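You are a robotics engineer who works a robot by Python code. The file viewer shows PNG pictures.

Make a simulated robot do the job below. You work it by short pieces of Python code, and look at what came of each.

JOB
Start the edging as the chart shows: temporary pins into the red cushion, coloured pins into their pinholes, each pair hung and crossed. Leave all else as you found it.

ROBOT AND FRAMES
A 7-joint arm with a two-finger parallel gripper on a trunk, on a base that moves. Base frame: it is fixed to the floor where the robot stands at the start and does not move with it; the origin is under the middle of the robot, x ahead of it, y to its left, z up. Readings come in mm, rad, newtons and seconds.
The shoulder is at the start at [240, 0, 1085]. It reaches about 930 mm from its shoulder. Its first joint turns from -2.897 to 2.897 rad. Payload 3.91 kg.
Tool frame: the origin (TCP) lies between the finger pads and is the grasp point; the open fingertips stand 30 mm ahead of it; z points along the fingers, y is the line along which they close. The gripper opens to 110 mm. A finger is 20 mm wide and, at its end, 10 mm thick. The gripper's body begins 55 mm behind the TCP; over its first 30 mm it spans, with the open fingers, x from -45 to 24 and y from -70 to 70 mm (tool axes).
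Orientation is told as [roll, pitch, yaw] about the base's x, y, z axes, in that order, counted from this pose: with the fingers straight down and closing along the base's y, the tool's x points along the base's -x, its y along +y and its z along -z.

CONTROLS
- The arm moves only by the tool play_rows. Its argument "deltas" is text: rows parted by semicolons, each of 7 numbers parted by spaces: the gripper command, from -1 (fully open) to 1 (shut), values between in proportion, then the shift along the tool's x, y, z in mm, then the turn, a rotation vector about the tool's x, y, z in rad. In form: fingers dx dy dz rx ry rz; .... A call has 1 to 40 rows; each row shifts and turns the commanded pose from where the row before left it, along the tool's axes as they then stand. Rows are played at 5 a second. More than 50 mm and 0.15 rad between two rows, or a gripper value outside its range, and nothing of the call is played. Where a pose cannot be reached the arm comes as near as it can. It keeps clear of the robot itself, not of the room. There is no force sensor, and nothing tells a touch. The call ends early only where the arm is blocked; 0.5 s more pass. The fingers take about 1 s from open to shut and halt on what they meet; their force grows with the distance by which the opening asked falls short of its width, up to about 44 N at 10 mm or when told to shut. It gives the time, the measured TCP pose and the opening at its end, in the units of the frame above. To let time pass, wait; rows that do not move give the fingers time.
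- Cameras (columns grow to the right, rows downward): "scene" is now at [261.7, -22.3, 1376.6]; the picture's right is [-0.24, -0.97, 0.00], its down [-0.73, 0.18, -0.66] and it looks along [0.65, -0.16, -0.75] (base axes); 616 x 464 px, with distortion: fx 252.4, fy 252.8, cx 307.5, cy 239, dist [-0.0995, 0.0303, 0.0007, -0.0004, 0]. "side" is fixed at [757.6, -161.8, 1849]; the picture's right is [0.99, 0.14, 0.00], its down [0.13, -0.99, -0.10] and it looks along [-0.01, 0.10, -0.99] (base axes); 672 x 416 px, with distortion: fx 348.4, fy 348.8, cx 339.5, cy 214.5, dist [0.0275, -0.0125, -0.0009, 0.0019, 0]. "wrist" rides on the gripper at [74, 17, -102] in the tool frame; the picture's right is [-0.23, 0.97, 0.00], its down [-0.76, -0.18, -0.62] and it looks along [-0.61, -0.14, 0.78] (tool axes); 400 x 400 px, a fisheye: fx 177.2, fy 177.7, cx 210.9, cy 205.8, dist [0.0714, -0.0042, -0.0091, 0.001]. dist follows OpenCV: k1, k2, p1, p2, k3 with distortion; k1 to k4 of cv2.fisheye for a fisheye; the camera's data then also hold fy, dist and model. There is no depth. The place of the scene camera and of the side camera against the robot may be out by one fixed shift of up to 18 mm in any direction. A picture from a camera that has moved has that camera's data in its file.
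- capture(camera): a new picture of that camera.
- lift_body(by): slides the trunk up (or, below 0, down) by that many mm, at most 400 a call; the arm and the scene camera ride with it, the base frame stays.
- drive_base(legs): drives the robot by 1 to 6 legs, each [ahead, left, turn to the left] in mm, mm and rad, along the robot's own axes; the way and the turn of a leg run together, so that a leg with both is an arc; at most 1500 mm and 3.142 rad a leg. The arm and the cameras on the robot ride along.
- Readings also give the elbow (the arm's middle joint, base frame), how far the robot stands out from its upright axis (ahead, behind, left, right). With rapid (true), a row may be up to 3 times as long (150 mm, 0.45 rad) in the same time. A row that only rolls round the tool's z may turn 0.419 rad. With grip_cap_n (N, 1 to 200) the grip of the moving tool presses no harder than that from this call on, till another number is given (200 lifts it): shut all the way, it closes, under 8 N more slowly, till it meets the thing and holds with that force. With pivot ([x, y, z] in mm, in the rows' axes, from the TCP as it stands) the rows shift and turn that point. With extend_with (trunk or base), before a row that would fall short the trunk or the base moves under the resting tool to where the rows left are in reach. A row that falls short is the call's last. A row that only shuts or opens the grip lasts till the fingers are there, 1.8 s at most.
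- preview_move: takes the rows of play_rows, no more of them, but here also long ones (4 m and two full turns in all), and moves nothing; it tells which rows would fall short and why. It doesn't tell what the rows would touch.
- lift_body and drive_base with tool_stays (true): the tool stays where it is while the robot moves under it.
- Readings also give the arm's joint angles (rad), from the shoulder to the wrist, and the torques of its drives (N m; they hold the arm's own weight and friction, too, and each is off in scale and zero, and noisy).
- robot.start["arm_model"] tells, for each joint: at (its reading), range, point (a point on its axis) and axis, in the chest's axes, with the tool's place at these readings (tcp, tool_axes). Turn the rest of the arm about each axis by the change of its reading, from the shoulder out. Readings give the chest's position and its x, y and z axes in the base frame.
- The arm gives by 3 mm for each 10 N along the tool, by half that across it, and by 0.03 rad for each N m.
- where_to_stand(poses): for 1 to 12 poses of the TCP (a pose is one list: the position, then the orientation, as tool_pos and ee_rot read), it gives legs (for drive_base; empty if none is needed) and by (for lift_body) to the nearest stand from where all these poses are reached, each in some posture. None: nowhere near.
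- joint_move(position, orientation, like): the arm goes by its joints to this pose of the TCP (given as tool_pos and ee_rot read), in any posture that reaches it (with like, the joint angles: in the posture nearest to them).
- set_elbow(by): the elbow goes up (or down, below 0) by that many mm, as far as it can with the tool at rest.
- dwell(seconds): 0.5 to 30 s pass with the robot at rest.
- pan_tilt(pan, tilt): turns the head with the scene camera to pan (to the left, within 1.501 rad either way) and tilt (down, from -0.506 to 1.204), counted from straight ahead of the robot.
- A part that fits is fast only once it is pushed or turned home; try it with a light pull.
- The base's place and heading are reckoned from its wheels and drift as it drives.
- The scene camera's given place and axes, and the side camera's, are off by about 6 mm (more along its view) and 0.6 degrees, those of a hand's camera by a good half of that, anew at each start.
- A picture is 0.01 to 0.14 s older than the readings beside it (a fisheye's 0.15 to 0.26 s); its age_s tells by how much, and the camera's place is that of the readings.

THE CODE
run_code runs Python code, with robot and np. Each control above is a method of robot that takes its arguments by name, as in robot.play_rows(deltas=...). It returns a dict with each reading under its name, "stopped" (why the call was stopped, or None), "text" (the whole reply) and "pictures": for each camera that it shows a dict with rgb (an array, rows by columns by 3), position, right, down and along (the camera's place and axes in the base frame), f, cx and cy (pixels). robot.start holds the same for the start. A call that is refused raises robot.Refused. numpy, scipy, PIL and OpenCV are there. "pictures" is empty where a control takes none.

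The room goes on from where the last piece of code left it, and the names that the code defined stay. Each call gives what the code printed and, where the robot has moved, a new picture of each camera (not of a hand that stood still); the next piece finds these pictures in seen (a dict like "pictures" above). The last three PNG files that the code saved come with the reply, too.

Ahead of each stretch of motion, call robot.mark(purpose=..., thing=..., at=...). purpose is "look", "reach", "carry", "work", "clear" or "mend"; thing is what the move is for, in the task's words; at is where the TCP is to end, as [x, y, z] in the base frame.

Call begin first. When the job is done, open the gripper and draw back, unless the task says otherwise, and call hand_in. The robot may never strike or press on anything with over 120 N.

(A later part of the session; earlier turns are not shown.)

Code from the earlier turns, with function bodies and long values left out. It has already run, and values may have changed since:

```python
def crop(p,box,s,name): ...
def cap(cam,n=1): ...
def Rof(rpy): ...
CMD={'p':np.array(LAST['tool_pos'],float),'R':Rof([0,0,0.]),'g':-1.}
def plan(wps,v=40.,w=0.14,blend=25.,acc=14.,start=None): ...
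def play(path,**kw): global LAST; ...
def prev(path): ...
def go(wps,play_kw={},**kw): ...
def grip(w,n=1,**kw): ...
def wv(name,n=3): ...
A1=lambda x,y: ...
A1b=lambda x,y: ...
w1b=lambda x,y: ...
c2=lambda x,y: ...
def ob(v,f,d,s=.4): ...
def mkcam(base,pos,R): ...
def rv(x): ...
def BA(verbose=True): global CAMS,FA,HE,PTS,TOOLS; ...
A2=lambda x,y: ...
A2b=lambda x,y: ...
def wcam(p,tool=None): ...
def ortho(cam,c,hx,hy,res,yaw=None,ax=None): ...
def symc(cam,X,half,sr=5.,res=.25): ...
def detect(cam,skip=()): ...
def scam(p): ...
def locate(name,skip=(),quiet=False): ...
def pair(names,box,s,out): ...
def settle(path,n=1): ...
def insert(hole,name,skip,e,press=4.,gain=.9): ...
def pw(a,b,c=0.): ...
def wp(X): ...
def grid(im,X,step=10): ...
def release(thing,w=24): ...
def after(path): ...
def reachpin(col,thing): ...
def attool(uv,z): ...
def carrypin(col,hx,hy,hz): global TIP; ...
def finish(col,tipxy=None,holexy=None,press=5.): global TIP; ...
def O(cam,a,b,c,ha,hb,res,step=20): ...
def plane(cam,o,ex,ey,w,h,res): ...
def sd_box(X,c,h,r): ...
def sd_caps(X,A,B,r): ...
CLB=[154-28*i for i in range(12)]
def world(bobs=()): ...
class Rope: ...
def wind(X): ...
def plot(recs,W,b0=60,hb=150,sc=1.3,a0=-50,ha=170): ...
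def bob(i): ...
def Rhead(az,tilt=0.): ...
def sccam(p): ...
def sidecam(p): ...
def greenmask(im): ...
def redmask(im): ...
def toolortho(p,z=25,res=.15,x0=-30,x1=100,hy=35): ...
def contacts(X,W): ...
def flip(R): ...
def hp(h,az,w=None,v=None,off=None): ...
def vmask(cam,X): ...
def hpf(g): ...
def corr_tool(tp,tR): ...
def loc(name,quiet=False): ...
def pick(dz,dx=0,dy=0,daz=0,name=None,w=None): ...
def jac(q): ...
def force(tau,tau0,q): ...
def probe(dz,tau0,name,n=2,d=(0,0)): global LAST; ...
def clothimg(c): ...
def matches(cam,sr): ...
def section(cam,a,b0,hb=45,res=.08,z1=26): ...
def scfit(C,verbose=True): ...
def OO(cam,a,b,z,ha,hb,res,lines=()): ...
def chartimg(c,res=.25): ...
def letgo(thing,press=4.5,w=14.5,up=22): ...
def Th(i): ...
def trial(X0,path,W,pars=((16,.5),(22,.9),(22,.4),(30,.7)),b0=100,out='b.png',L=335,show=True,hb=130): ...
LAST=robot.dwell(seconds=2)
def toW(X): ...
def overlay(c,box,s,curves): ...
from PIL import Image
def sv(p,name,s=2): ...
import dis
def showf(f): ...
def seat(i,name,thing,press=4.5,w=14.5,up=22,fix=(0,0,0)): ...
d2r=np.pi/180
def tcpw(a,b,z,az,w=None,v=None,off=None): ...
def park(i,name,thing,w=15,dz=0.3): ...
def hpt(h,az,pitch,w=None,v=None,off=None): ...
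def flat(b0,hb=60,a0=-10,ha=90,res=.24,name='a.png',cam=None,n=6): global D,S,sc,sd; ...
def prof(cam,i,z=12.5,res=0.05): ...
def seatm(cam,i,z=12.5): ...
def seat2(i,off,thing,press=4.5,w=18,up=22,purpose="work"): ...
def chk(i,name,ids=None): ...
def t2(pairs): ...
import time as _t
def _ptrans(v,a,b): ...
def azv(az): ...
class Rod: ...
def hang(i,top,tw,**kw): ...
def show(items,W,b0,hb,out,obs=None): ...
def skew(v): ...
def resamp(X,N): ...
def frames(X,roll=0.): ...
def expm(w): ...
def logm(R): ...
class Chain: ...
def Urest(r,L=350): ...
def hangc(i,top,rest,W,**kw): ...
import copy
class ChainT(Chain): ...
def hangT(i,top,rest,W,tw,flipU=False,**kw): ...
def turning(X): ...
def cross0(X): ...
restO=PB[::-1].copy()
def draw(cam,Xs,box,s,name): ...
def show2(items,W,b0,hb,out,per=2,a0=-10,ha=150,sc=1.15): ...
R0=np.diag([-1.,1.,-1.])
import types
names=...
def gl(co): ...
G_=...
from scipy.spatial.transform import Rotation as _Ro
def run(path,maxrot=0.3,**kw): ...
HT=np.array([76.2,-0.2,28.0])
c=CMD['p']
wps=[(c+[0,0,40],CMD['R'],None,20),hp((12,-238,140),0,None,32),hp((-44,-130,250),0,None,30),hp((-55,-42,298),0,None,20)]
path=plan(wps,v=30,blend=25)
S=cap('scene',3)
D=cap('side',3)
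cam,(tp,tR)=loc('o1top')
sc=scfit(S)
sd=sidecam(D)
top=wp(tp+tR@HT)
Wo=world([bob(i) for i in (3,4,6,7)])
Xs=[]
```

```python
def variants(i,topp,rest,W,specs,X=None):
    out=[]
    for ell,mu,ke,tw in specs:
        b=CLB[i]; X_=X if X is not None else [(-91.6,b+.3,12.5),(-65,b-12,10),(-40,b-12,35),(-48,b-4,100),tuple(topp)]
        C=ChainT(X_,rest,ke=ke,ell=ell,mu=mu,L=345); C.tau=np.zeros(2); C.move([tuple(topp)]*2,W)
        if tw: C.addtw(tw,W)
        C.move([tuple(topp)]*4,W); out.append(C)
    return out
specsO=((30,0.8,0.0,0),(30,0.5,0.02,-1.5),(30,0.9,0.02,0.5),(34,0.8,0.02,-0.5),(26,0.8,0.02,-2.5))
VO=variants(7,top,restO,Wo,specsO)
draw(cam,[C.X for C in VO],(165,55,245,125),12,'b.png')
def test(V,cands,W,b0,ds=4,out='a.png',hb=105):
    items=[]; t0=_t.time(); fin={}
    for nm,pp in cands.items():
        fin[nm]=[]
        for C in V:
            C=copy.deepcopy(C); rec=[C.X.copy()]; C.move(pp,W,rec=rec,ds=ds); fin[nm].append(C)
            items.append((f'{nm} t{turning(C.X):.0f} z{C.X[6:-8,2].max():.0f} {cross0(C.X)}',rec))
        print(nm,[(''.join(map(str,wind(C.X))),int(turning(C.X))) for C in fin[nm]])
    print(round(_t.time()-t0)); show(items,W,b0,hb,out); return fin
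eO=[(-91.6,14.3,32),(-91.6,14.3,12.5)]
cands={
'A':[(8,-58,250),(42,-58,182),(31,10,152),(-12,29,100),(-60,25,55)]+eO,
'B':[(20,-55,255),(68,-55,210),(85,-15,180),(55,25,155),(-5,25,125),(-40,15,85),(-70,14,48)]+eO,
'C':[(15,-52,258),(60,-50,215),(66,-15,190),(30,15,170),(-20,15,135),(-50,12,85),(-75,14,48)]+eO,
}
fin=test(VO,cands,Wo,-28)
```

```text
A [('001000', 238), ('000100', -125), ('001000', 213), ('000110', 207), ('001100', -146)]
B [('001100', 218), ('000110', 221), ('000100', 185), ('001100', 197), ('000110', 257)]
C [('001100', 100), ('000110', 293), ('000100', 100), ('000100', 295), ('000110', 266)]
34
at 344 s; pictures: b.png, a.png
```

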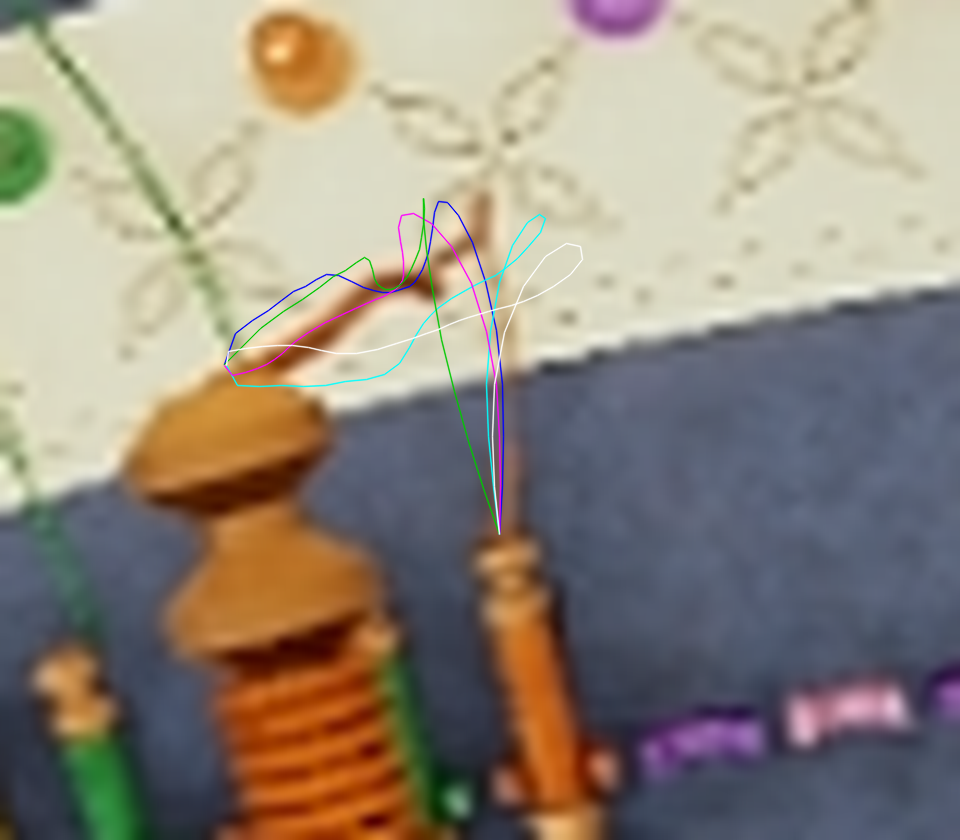

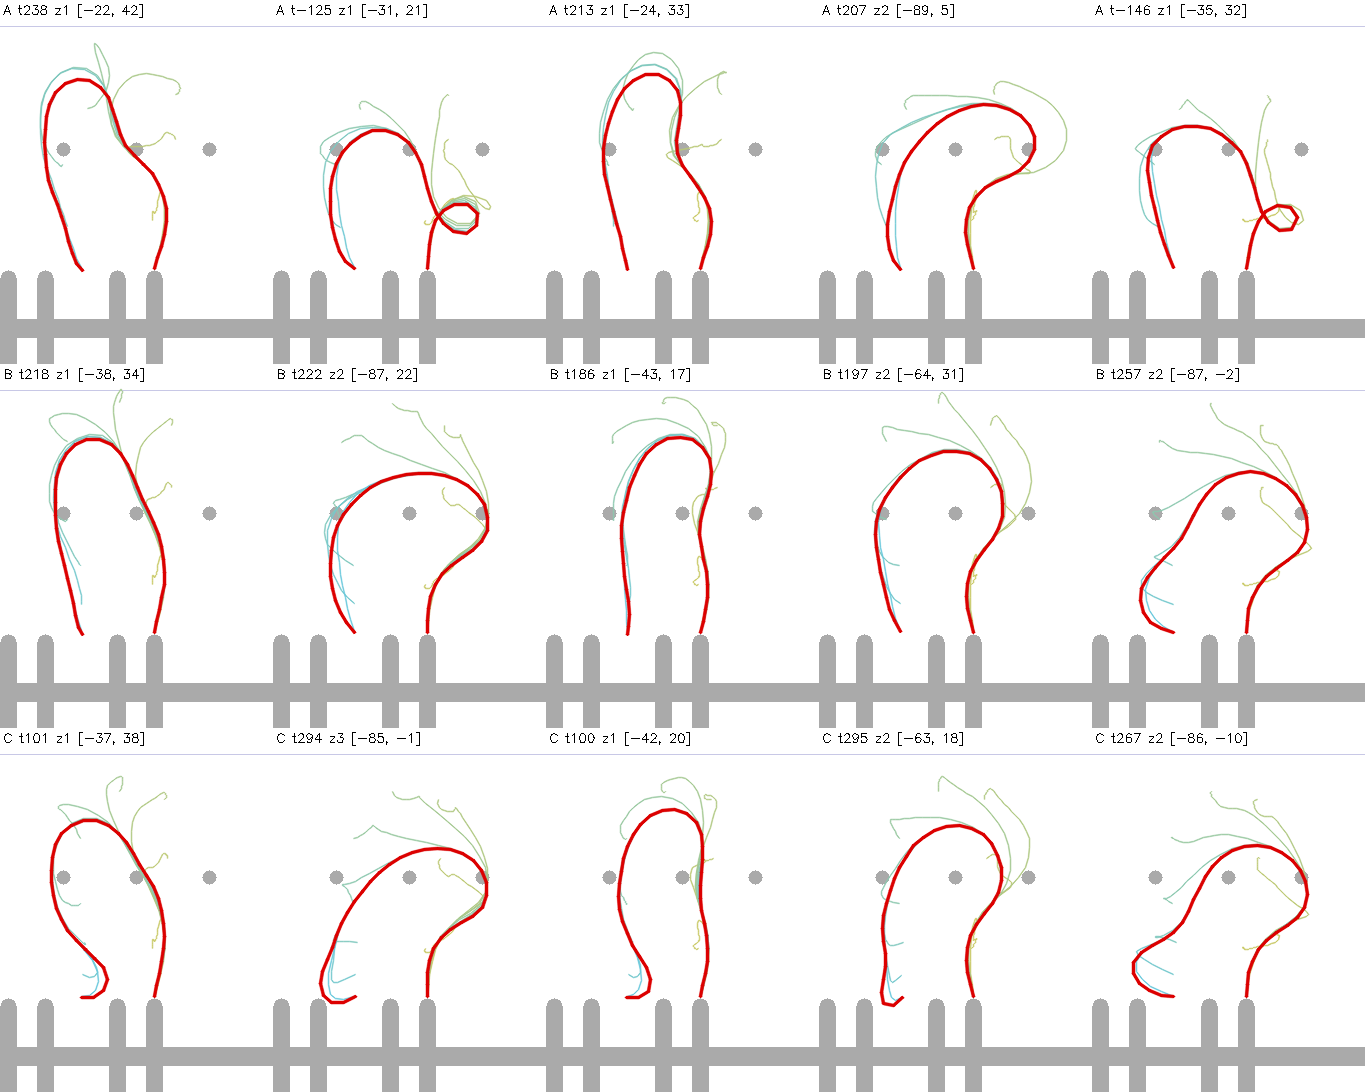

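```python
specsO=((30,0.8,0.0,0),(30,0.5,0.02,-1.0),(30,0.9,0.02,0.5),(34,0.8,0.02,-0.5),(27,0.8,0.01,-1.0))
VO=variants(7,top,restO,Wo,specsO,X=[(-91.6,-41.7,12.5),(-80,-75,5),(-60,-75,30),(-55,-55,100),tuple(top)])
draw(cam,[C.X for C in VO],(165,55,245,125),12,'b.png')
cands={
'D':[(30,-48,284),(100,-50,236),(102,-45,190),(80,-5,160),(25,8,122),(-35,8,78),(-70,12,46)]+eO,
'E':[(30,-50,284),(100,-56,236),(102,-50,190),(70,-15,160),(10,0,120),(-42,5,74),(-72,12,44)]+eO,
'F':[(30,-50,284),(100,-56,236),(100,-40,200),(70,0,170),(15,-2,120),(-38,0,72),(-72,10,42)]+eO,
}
fin=test(VO,cands,Wo,-28)
```

```text
D [('000100', 211), ('000100', 228), ('000100', 171), ('000100', 216), ('000100', 223)]
E [('000100', 201), ('000100', 228), ('000100', 168), ('000100', 218), ('000100', 221)]
F [('000100', 206), ('000100', 227), ('000100', 176), ('001100', 228), ('000100', 231)]
37
at 344 s; pictures: b.png, a.png
```

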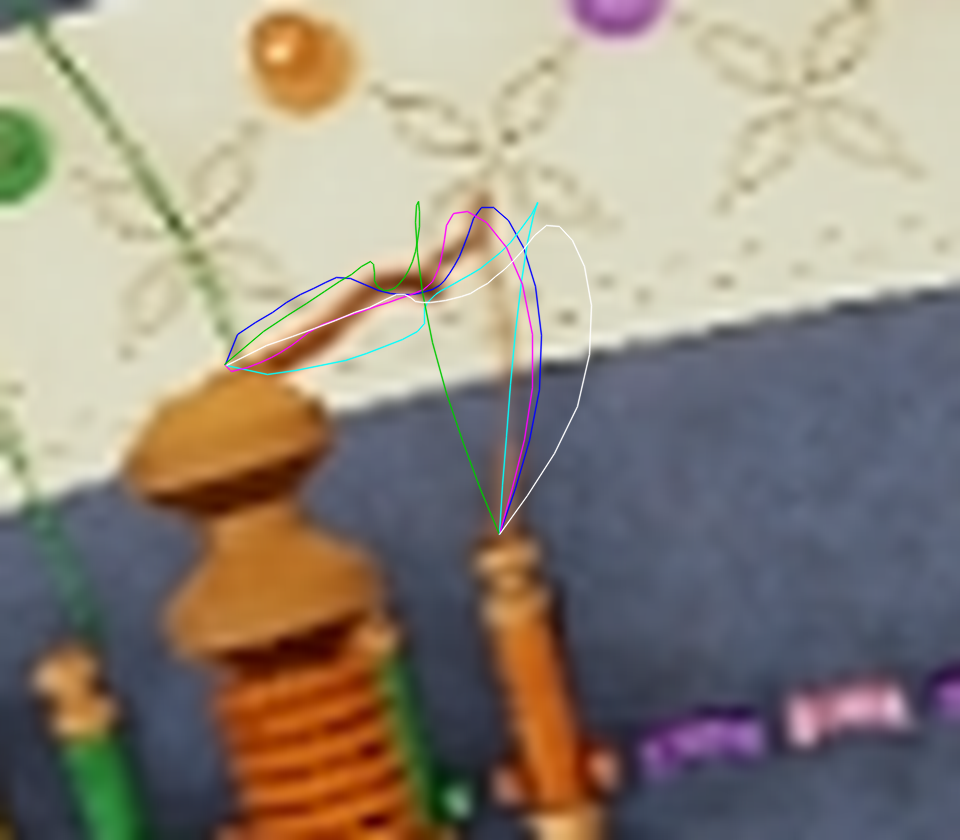

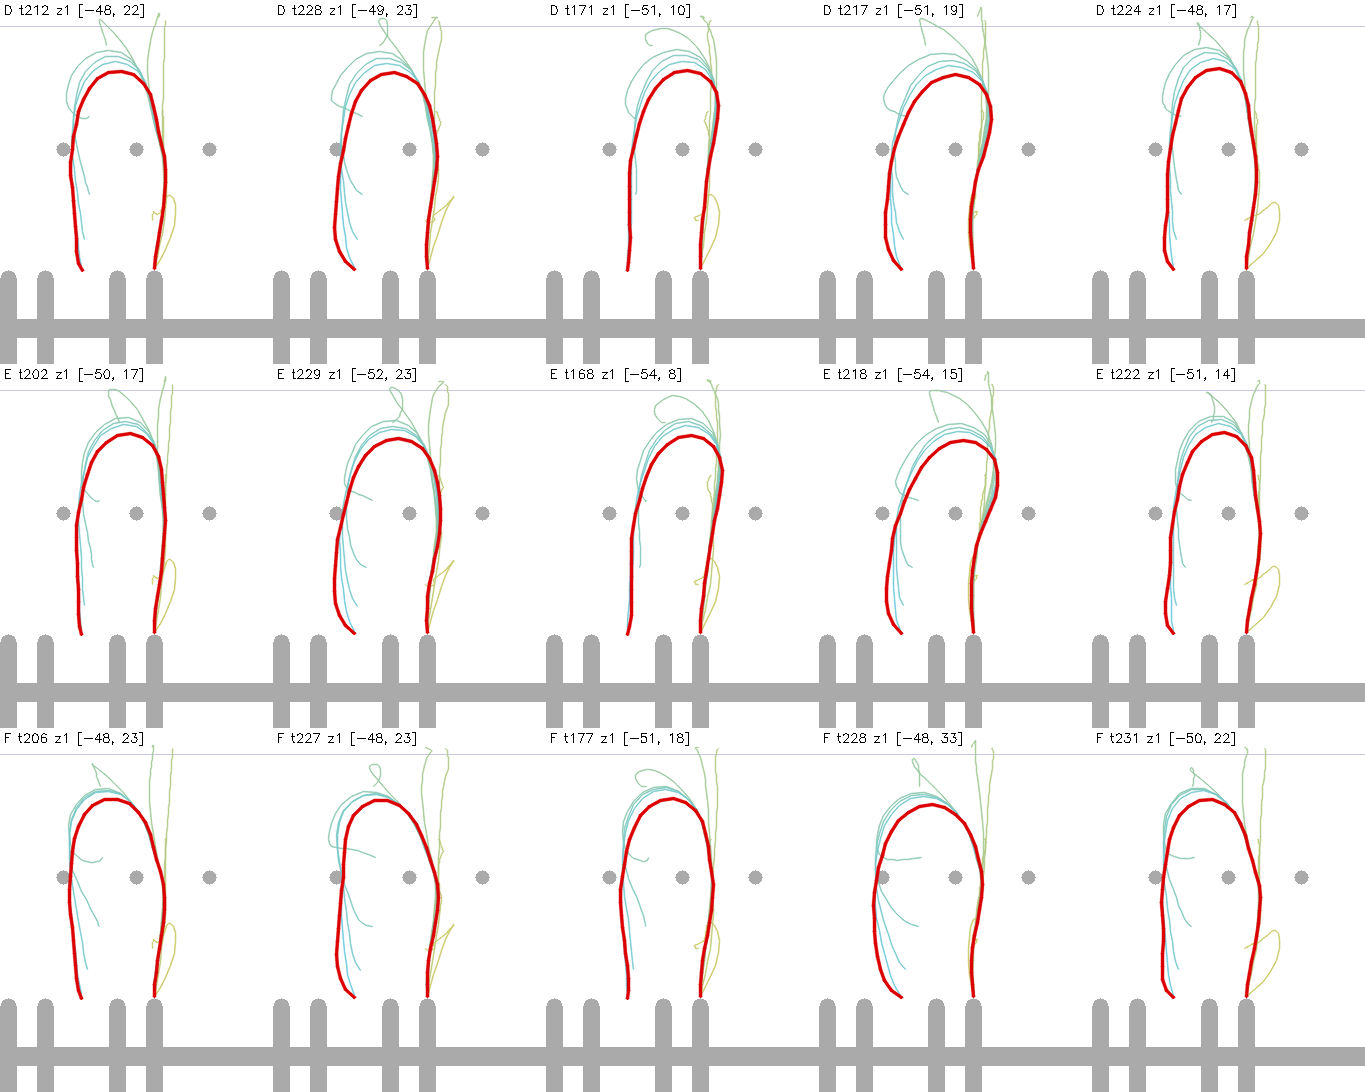

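```python
s1=[(30,-50,284),(100,-56,236),(102,-52,190)]
VO1=[copy.deepcopy(C).move(s1,Wo,ds=4) for C in VO]
cands={
'G':[(70,-28,160),(10,-18,120),(-42,-8,74),(-72,8,44)]+eO,
'H':[(80,-22,165),(30,-22,135),(-25,-20,92),(-62,-4,52)]+eO,
'I':[(75,-25,160),(20,-15,140),(-35,-15,100),(-62,-4,52)]+eO,
}
fin=test(VO1,cands,Wo,-28)
```

```text
G [('000100', 193), ('000100', 226), ('000100', 162), ('000100', 215), ('000100', 216)]
H [('000100', 185), ('000100', 224), ('000100', 163), ('000100', 210), ('000100', 214)]
I [('000100', 154), ('000100', 225), ('000100', 149), ('000100', 205), ('000100', 213)]
24
at 344 s; pictures: a.png
```

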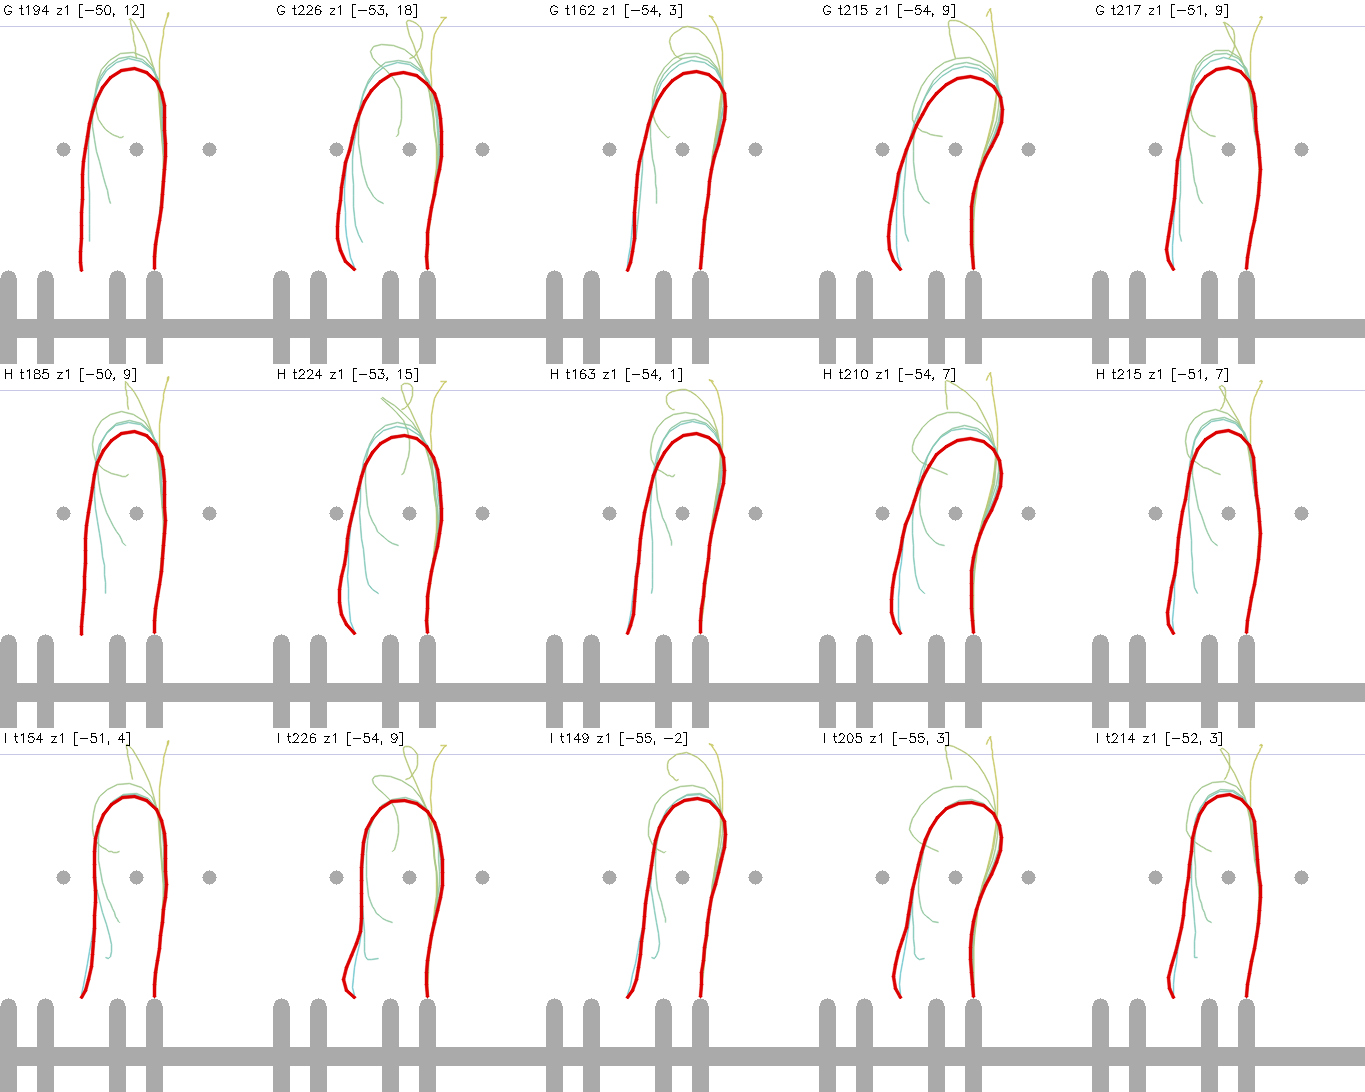

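```python
wps=[hp((30,-50,284),0,None,20),hp((99,-56,236),0,None,18),hp((101,-52,190),0,None,13),hp((75,-25,160),0,None,13),hp((22,-15,140),0,None,13)]
path=plan(wps,v=20,blend=12)
print(len(path))
robot.mark(purpose="carry",thing="orange thread round the back of the orange pin",at=list(wps[-1][0]))
run(path)
```

```text
22
t 348.5 rows 22 cmd [ 784.76   59.52 1001.05] err [-0.16  2.18  1.05] rot err(mrad) [-3.04 -0.88 -1.49] grip 8.0 q [0.761, 1.841, -1.419, 1.957, -1.264, 1.607, 1.26] tau [-0.13, 13.06, 8.82, -2.77, 0.02, 0.03, -0.06] stop None
at 348 s; pictures: scene, wrist, side
```

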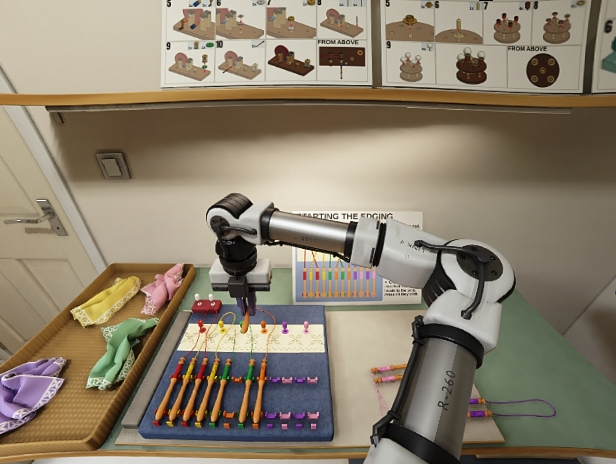

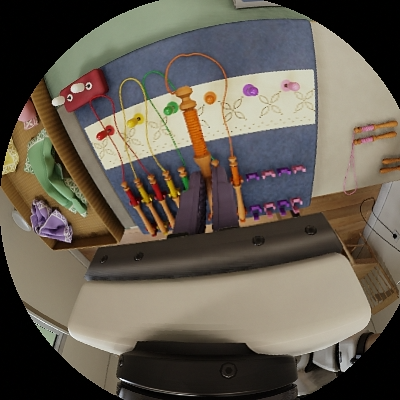

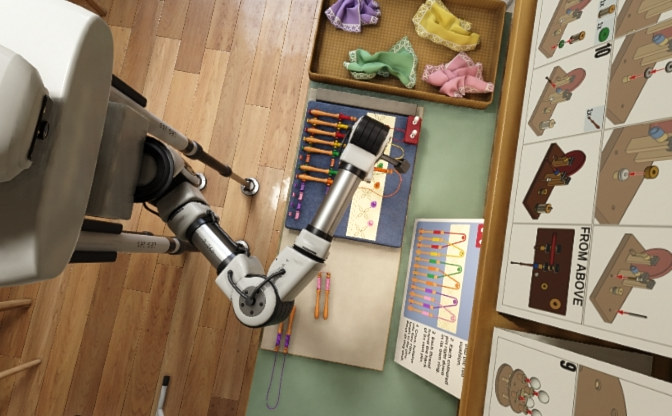

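```python
Wv=wv('o1mid',3); S=cap('scene',3); D=cap('side',3)
cam,(tp,tR)=loc('o1mid'); sc=scfit(S); sd=sidecam(D)
hm=wp(tp+tR@HT); print(hm)
VO2=[copy.deepcopy(C).move([(75,-25,160),tuple(hm),tuple(hm)],Wo,ds=4) for C in VO1]
draw(cam,[C.X for C in VO2],(130,20,290,190),5,'a.png'); draw(sc,[C.X for C in VO2],(220,270,310,370),9,'b.png')
```

```text
o1mid n 32 corr [-1.05 -0.46  0.85  1.65  0.75  0.08] rms 0.07 tcp(pillow) [-53.29 -15.42 168.9 ] rot-cmd [-1.39 -0.13 -1.41] act-cmd [ 5.2  -0.26  1.9 ]
scene fit 9 [-0.27  0.2   0.25 -0.12 -0.49 -0.54] 0.025490283635465967
[ 22.92 -15.37 140.92]
at 350 s; pictures: a.png, b.png
```

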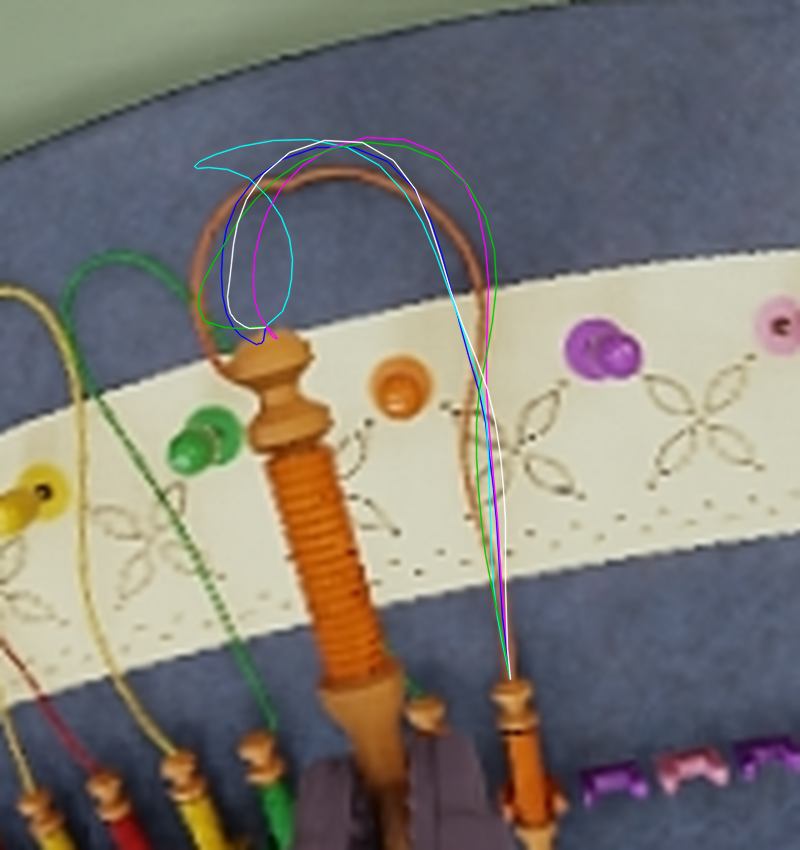

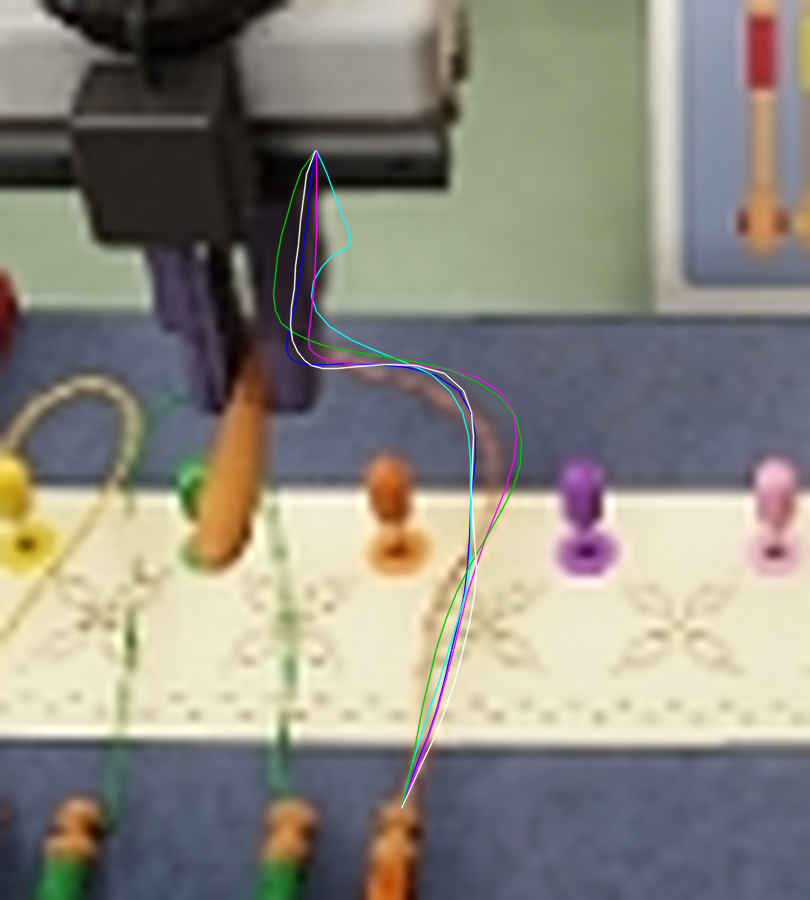

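```python
cands={
'J':[(-30,-34,122),(-55,-24,78),(-76,0,46)]+eO,
'K':[(-20,-42,128),(-55,-36,85),(-80,-4,48)]+eO,
'L':[(-35,-28,128),(-68,-22,85),(-84,2,48)]+eO,
}
fin=test(VO2,cands,Wo,-28)
```

```text
J [('000100', 94), ('000100', 257), ('000100', 103), ('000100', 135), ('000100', 149)]
K [('000100', 90), ('000100', 253), ('000100', 102), ('000100', 131), ('000100', 193)]
L [('000100', 61), ('000100', 287), ('000100', 69), ('000100', 308), ('000100', -28)]
13
at 350 s; pictures: a.png
```

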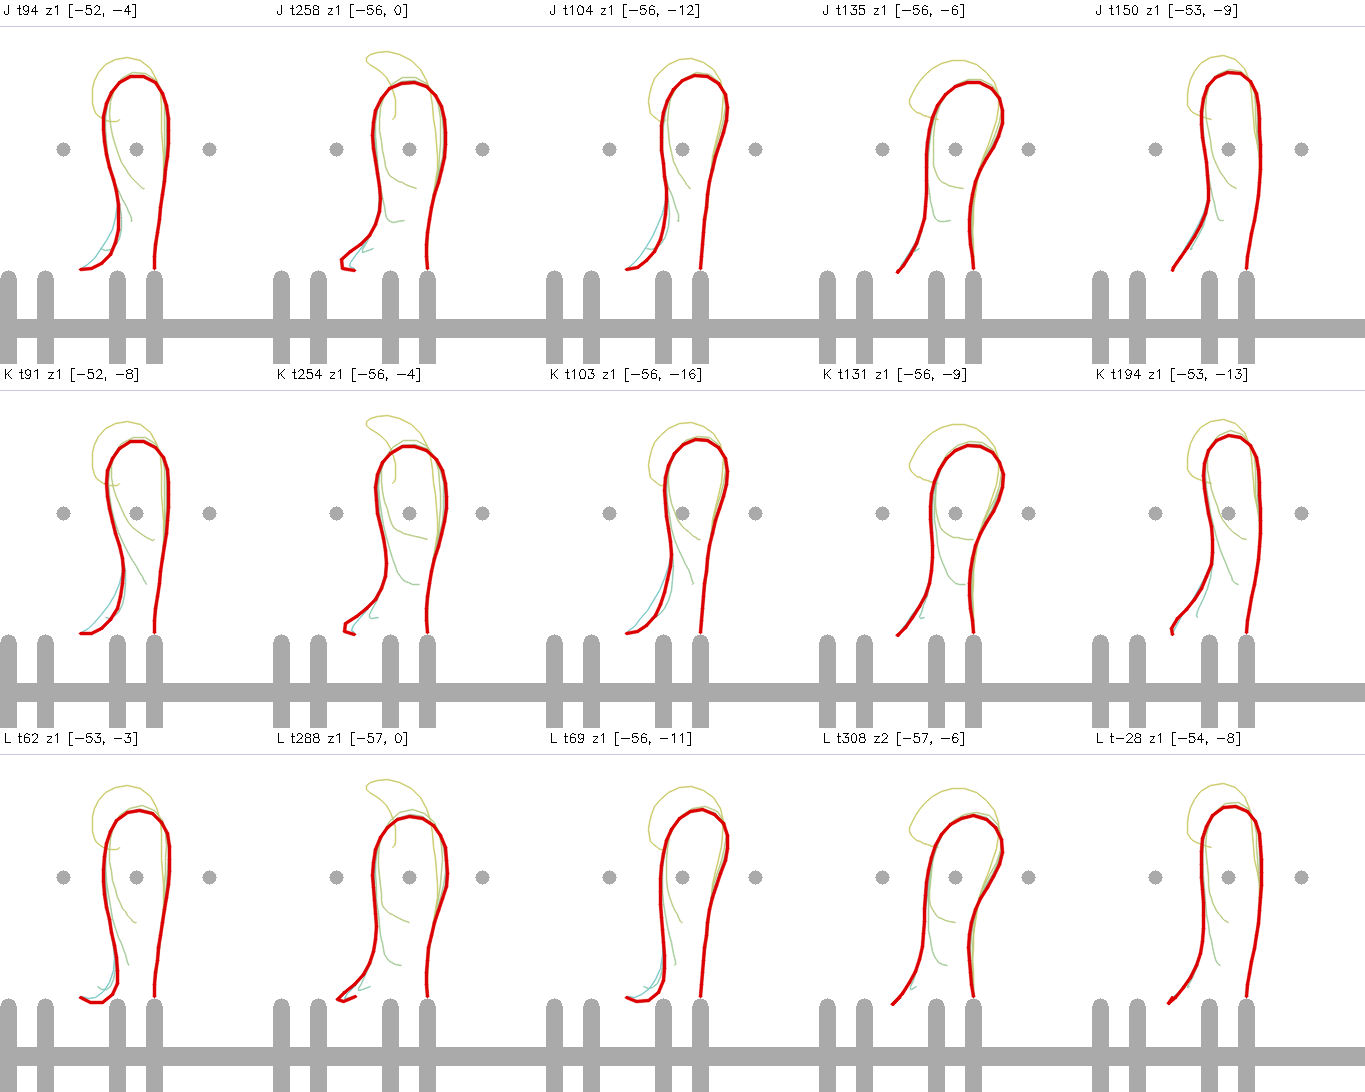

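```python
h0=Th(5)
wps=[hp((-18,-34,118),0,None,14),hp((-48,-20,74),0,None,16),hp((-74,4,45),0,None,15),hp((h0[0],h0[1],h0[2]+20),0,None,12,off=np.array([5.0,-0.6,1.3]))]
path=plan(wps,v=16,blend=12)
robot.mark(purpose="carry",thing="orange bobbin to its left-hand clip",at=list(wps[-1][0]-[0,0,20]))
run(settle(path,1))
p=wv('o5h')
cam,(tp,tR)=loc('o5h')
print(wp(tp+tR@HT), h0)
flat(-20,cam=cam)
Image.fromarray(toolortho(p,24.5)).save('b.png')
for j in (4,6,7): print(j,seatm(cam,j)[0])
```

```text
t 352.6 rows 14 cmd [671.7   93.84 893.25] err [-1.5   2.76  1.45] rot err(mrad) [-4.96  1.2  -1.49] grip 8.0 q [0.724, 1.744, -1.602, 2.33, -1.464, 1.433, 1.634] tau [-0.28, 10.63, 7.72, -1.12, -0.16, -0.1, 0.04] stop None
o5h n 23 corr [ 0.19  0.3  -0.7   2.16  0.48 -0.28] rms 0.06 tcp(pillow) [-167.75   15.79   59.95] rot-cmd [-2.79  1.69 -1.76] act-cmd [5.11 1.09 0.75]
[-91.6   15.78  31.83] [-91.6  14.3  12.5]
scene fit 6 [ 0.2   0.11 -0.33 -0.05  0.04  0.04] 0.03246016872503139
4 {'groove': np.float64(-99.9), 'head_b': np.float64(-0.17), 'body_b': np.float64(-0.13)}
6 {'groove': np.float64(-99.88), 'head_b': np.float64(0.57), 'body_b': np.float64(0.67)}
7 {'groove': np.float64(-99.96), 'head_b': np.float64(0.51), 'body_b': np.float64(0.35)}
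at 353 s; pictures: scene, wrist, side, a.png, b.png
```

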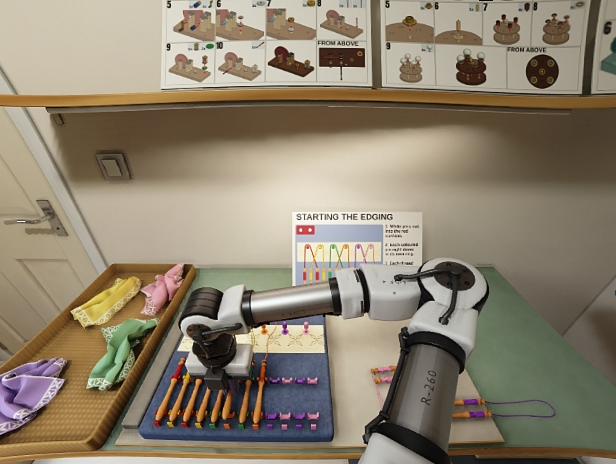

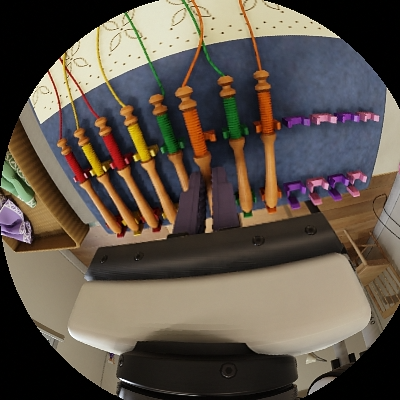

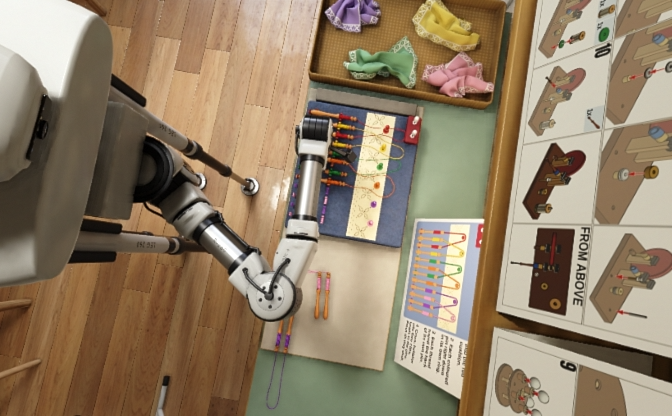

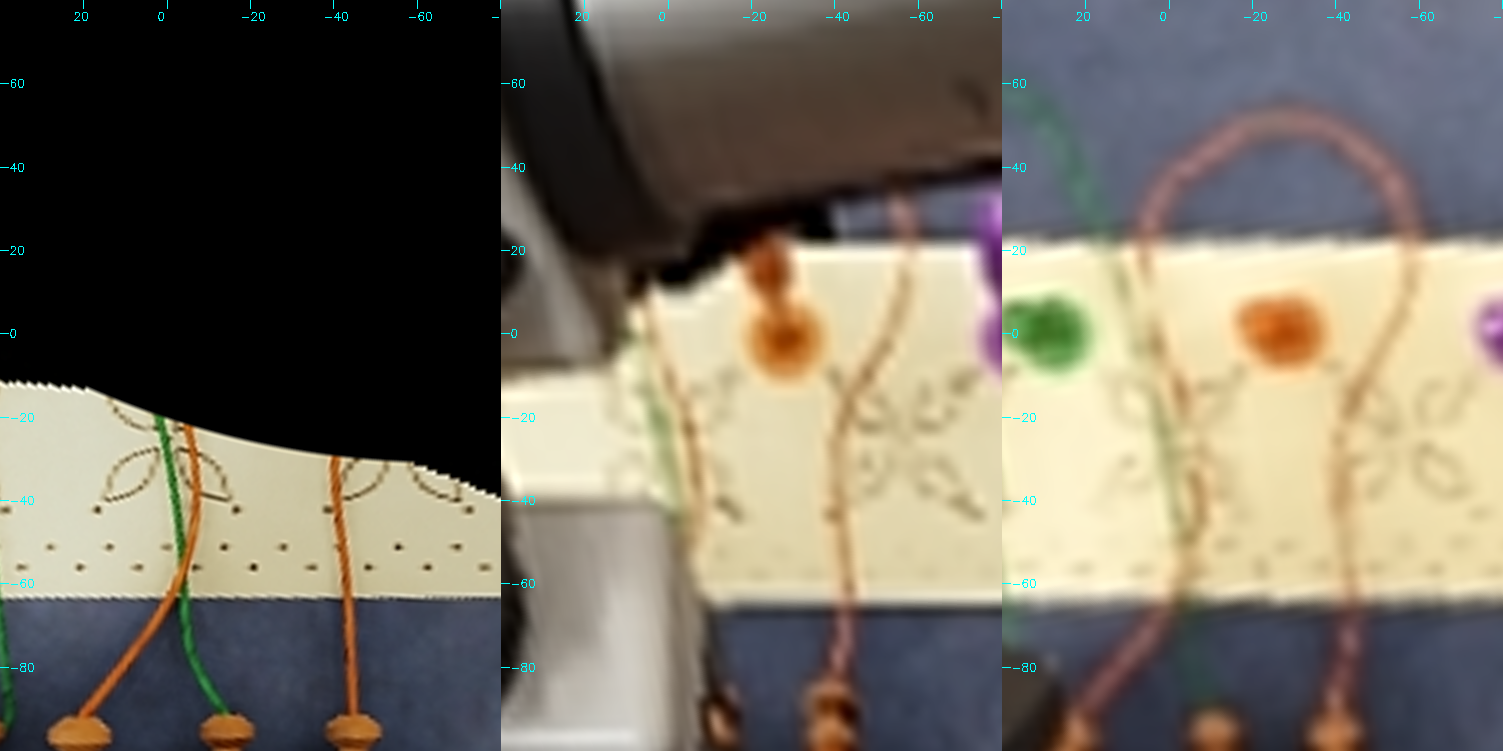

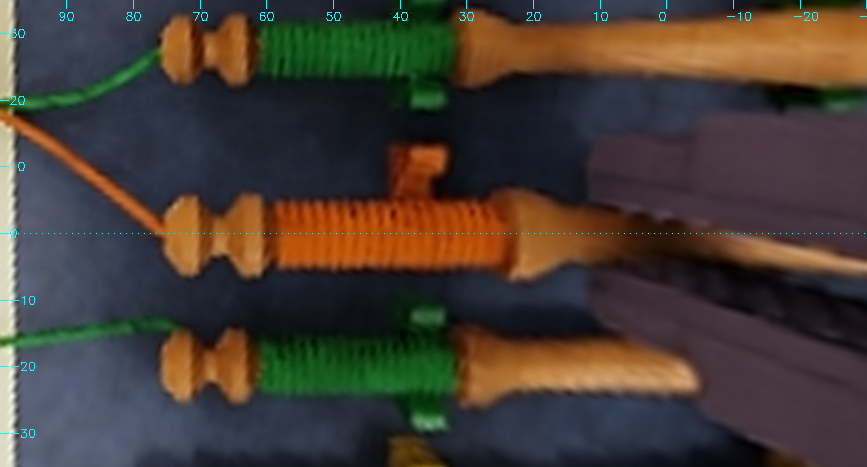

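```python
HT=np.array([75.3,-0.3,28.0])
seat2(5,np.array([4.8,0.1,1.2]),'orange bobbin')
cam=chk(5,'o5s',[3,4,5,6,7])
D=cap('side',12); S=cap('scene',12); sc=scfit(S); sd=sidecam(D)
Image.fromarray(np.vstack([np.asarray(O(c,-175,-490,-34,115,250,.42)) for c in (sc,sd)])).save('b.png')
```

```text
shift [  1.1   -0.84 -19.9 ]
t 353.8 rows 5 cmd [672.79  93.   868.85] err [-3.19  1.3   7.25] rot err(mrad) [-3.04 -0.88 -1.49] grip 8.0 q [0.721, 1.723, -1.655, 2.33, -1.517, 1.407, 1.637] tau [-0.77, 8.12, 2.37, -0.45, -0.17, -0.43, -0.03] stop None
t 355.3 rows 5 cmd [672.79  93.   895.35] err [-1.49  1.    1.75] rot err(mrad) [-3.04 -0.88 -1.49] grip 18.0 q [0.733, 1.751, -1.597, 2.332, -1.459, 1.429, 1.627] tau [-0.39, 11.34, 8.16, -1.28, 0.04, 0.07, -0.05] stop None
o5s n 23 corr [-0.88  0.27 -1.99  1.79  0.   -0.02] rms 0.07 tcp(pillow) [-167.62   13.16   61.07] rot-cmd [-1.25 -0.87 -1.51] act-cmd [ 4.05 -0.71 -0.23]
3 {'groove': -99.97, 'head_b': -0.54, 'body_b': -0.38}
4 {'groove': -99.78, 'head_b': -0.18, 'body_b': -0.19}
5 {'groove': -99.97, 'head_b': 0.43, 'body_b': 0.77}
6 {'groove': -99.92, 'head_b': 0.63, 'body_b': 0.69}
7 {'groove': -100.03, 'head_b': 0.64, 'body_b': 0.44}
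scene fit 6 [ 0.04  0.03 -0.22 -0.1   0.04  0.12] 0.03930770159585445
at 355 s; pictures: scene, wrist, side, a.png, b.png
```

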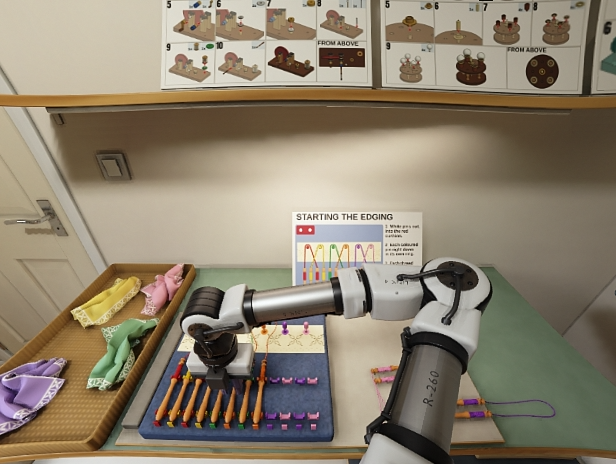

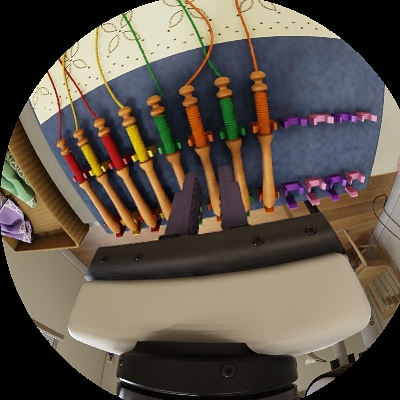

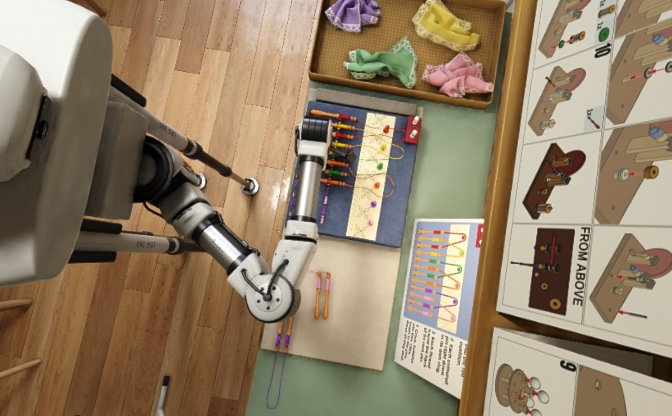

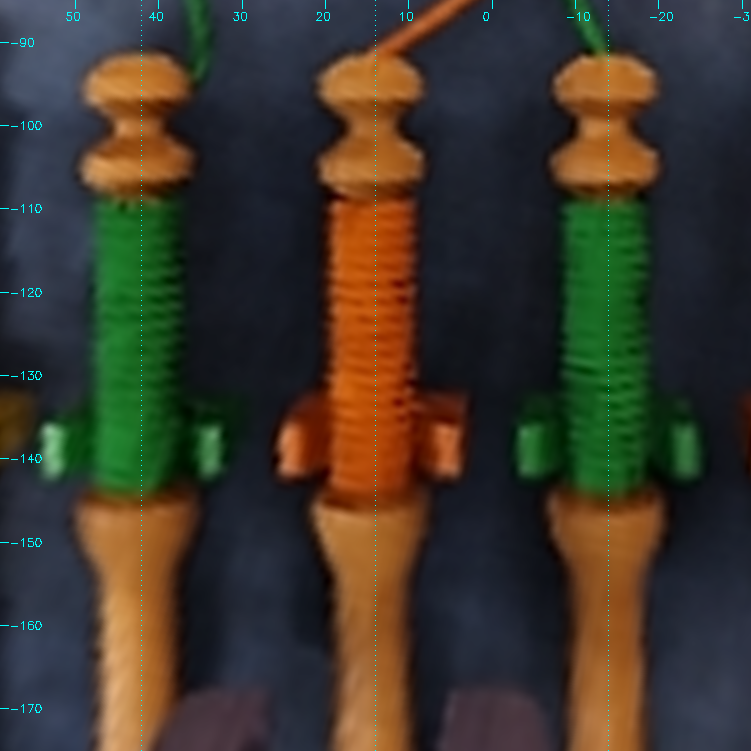

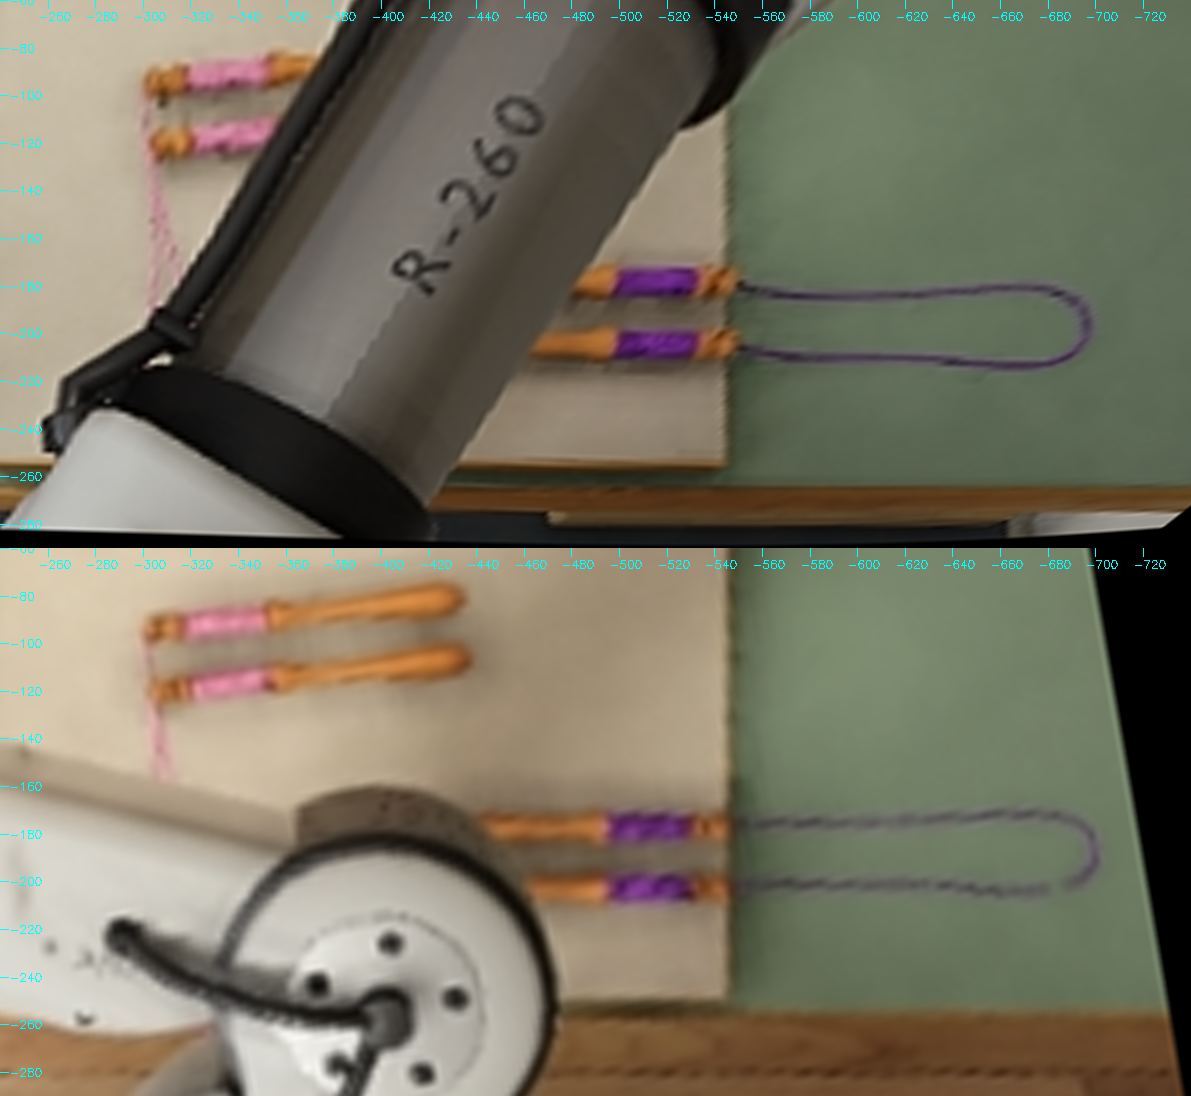

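```python
HT=np.array([76.0,0,27.5]); OFF=np.array([4.5,0,1.0])
azP=-89.8*d2r
hov=hp((-177,-547.5,-32+30),azP,14.5,22,off=np.array([2,0,2.0]))
wps=[tcpw(-168,-5,95,-2*d2r,14.5,30),tcpw(-172,-250,110,-50*d2r,14.5,45),(hov[0]+[0,25,55],Rhead(-86*d2r),14.5,42),hov]
path=plan(wps,v=45,blend=30)
print(len(path), hov[0])
robot.mark(purpose="reach",thing="first purple bobbin",at=list(hov[0]-[0,0,30]))
run(settle(path,1),maxrot=1.7)
p=wv('u1h',3)
Image.fromarray(toolortho(p,25.5+30,0.16,-30,110,45)).save('a.png')
print(wp(np.array(LAST['tool_pos'])))
```

```text
17 [ 646.26 -391.62  857.55]
t 359.0 rows 18 cmd [ 646.26 -391.62  857.55] err [-1.76  4.52  2.35] rot err(mrad) [-2.89  3.11 -3.19] grip 15.0 q [1.855, 1.672, -1.681, 2.019, -1.531, 1.433, 1.761] tau [-0.45, 12.85, 8.95, -0.93, -0.15, -0.09, -0.05] stop None
[-181.2  -467.13   25.85]
at 359 s; pictures: scene, wrist, side, a.png
```

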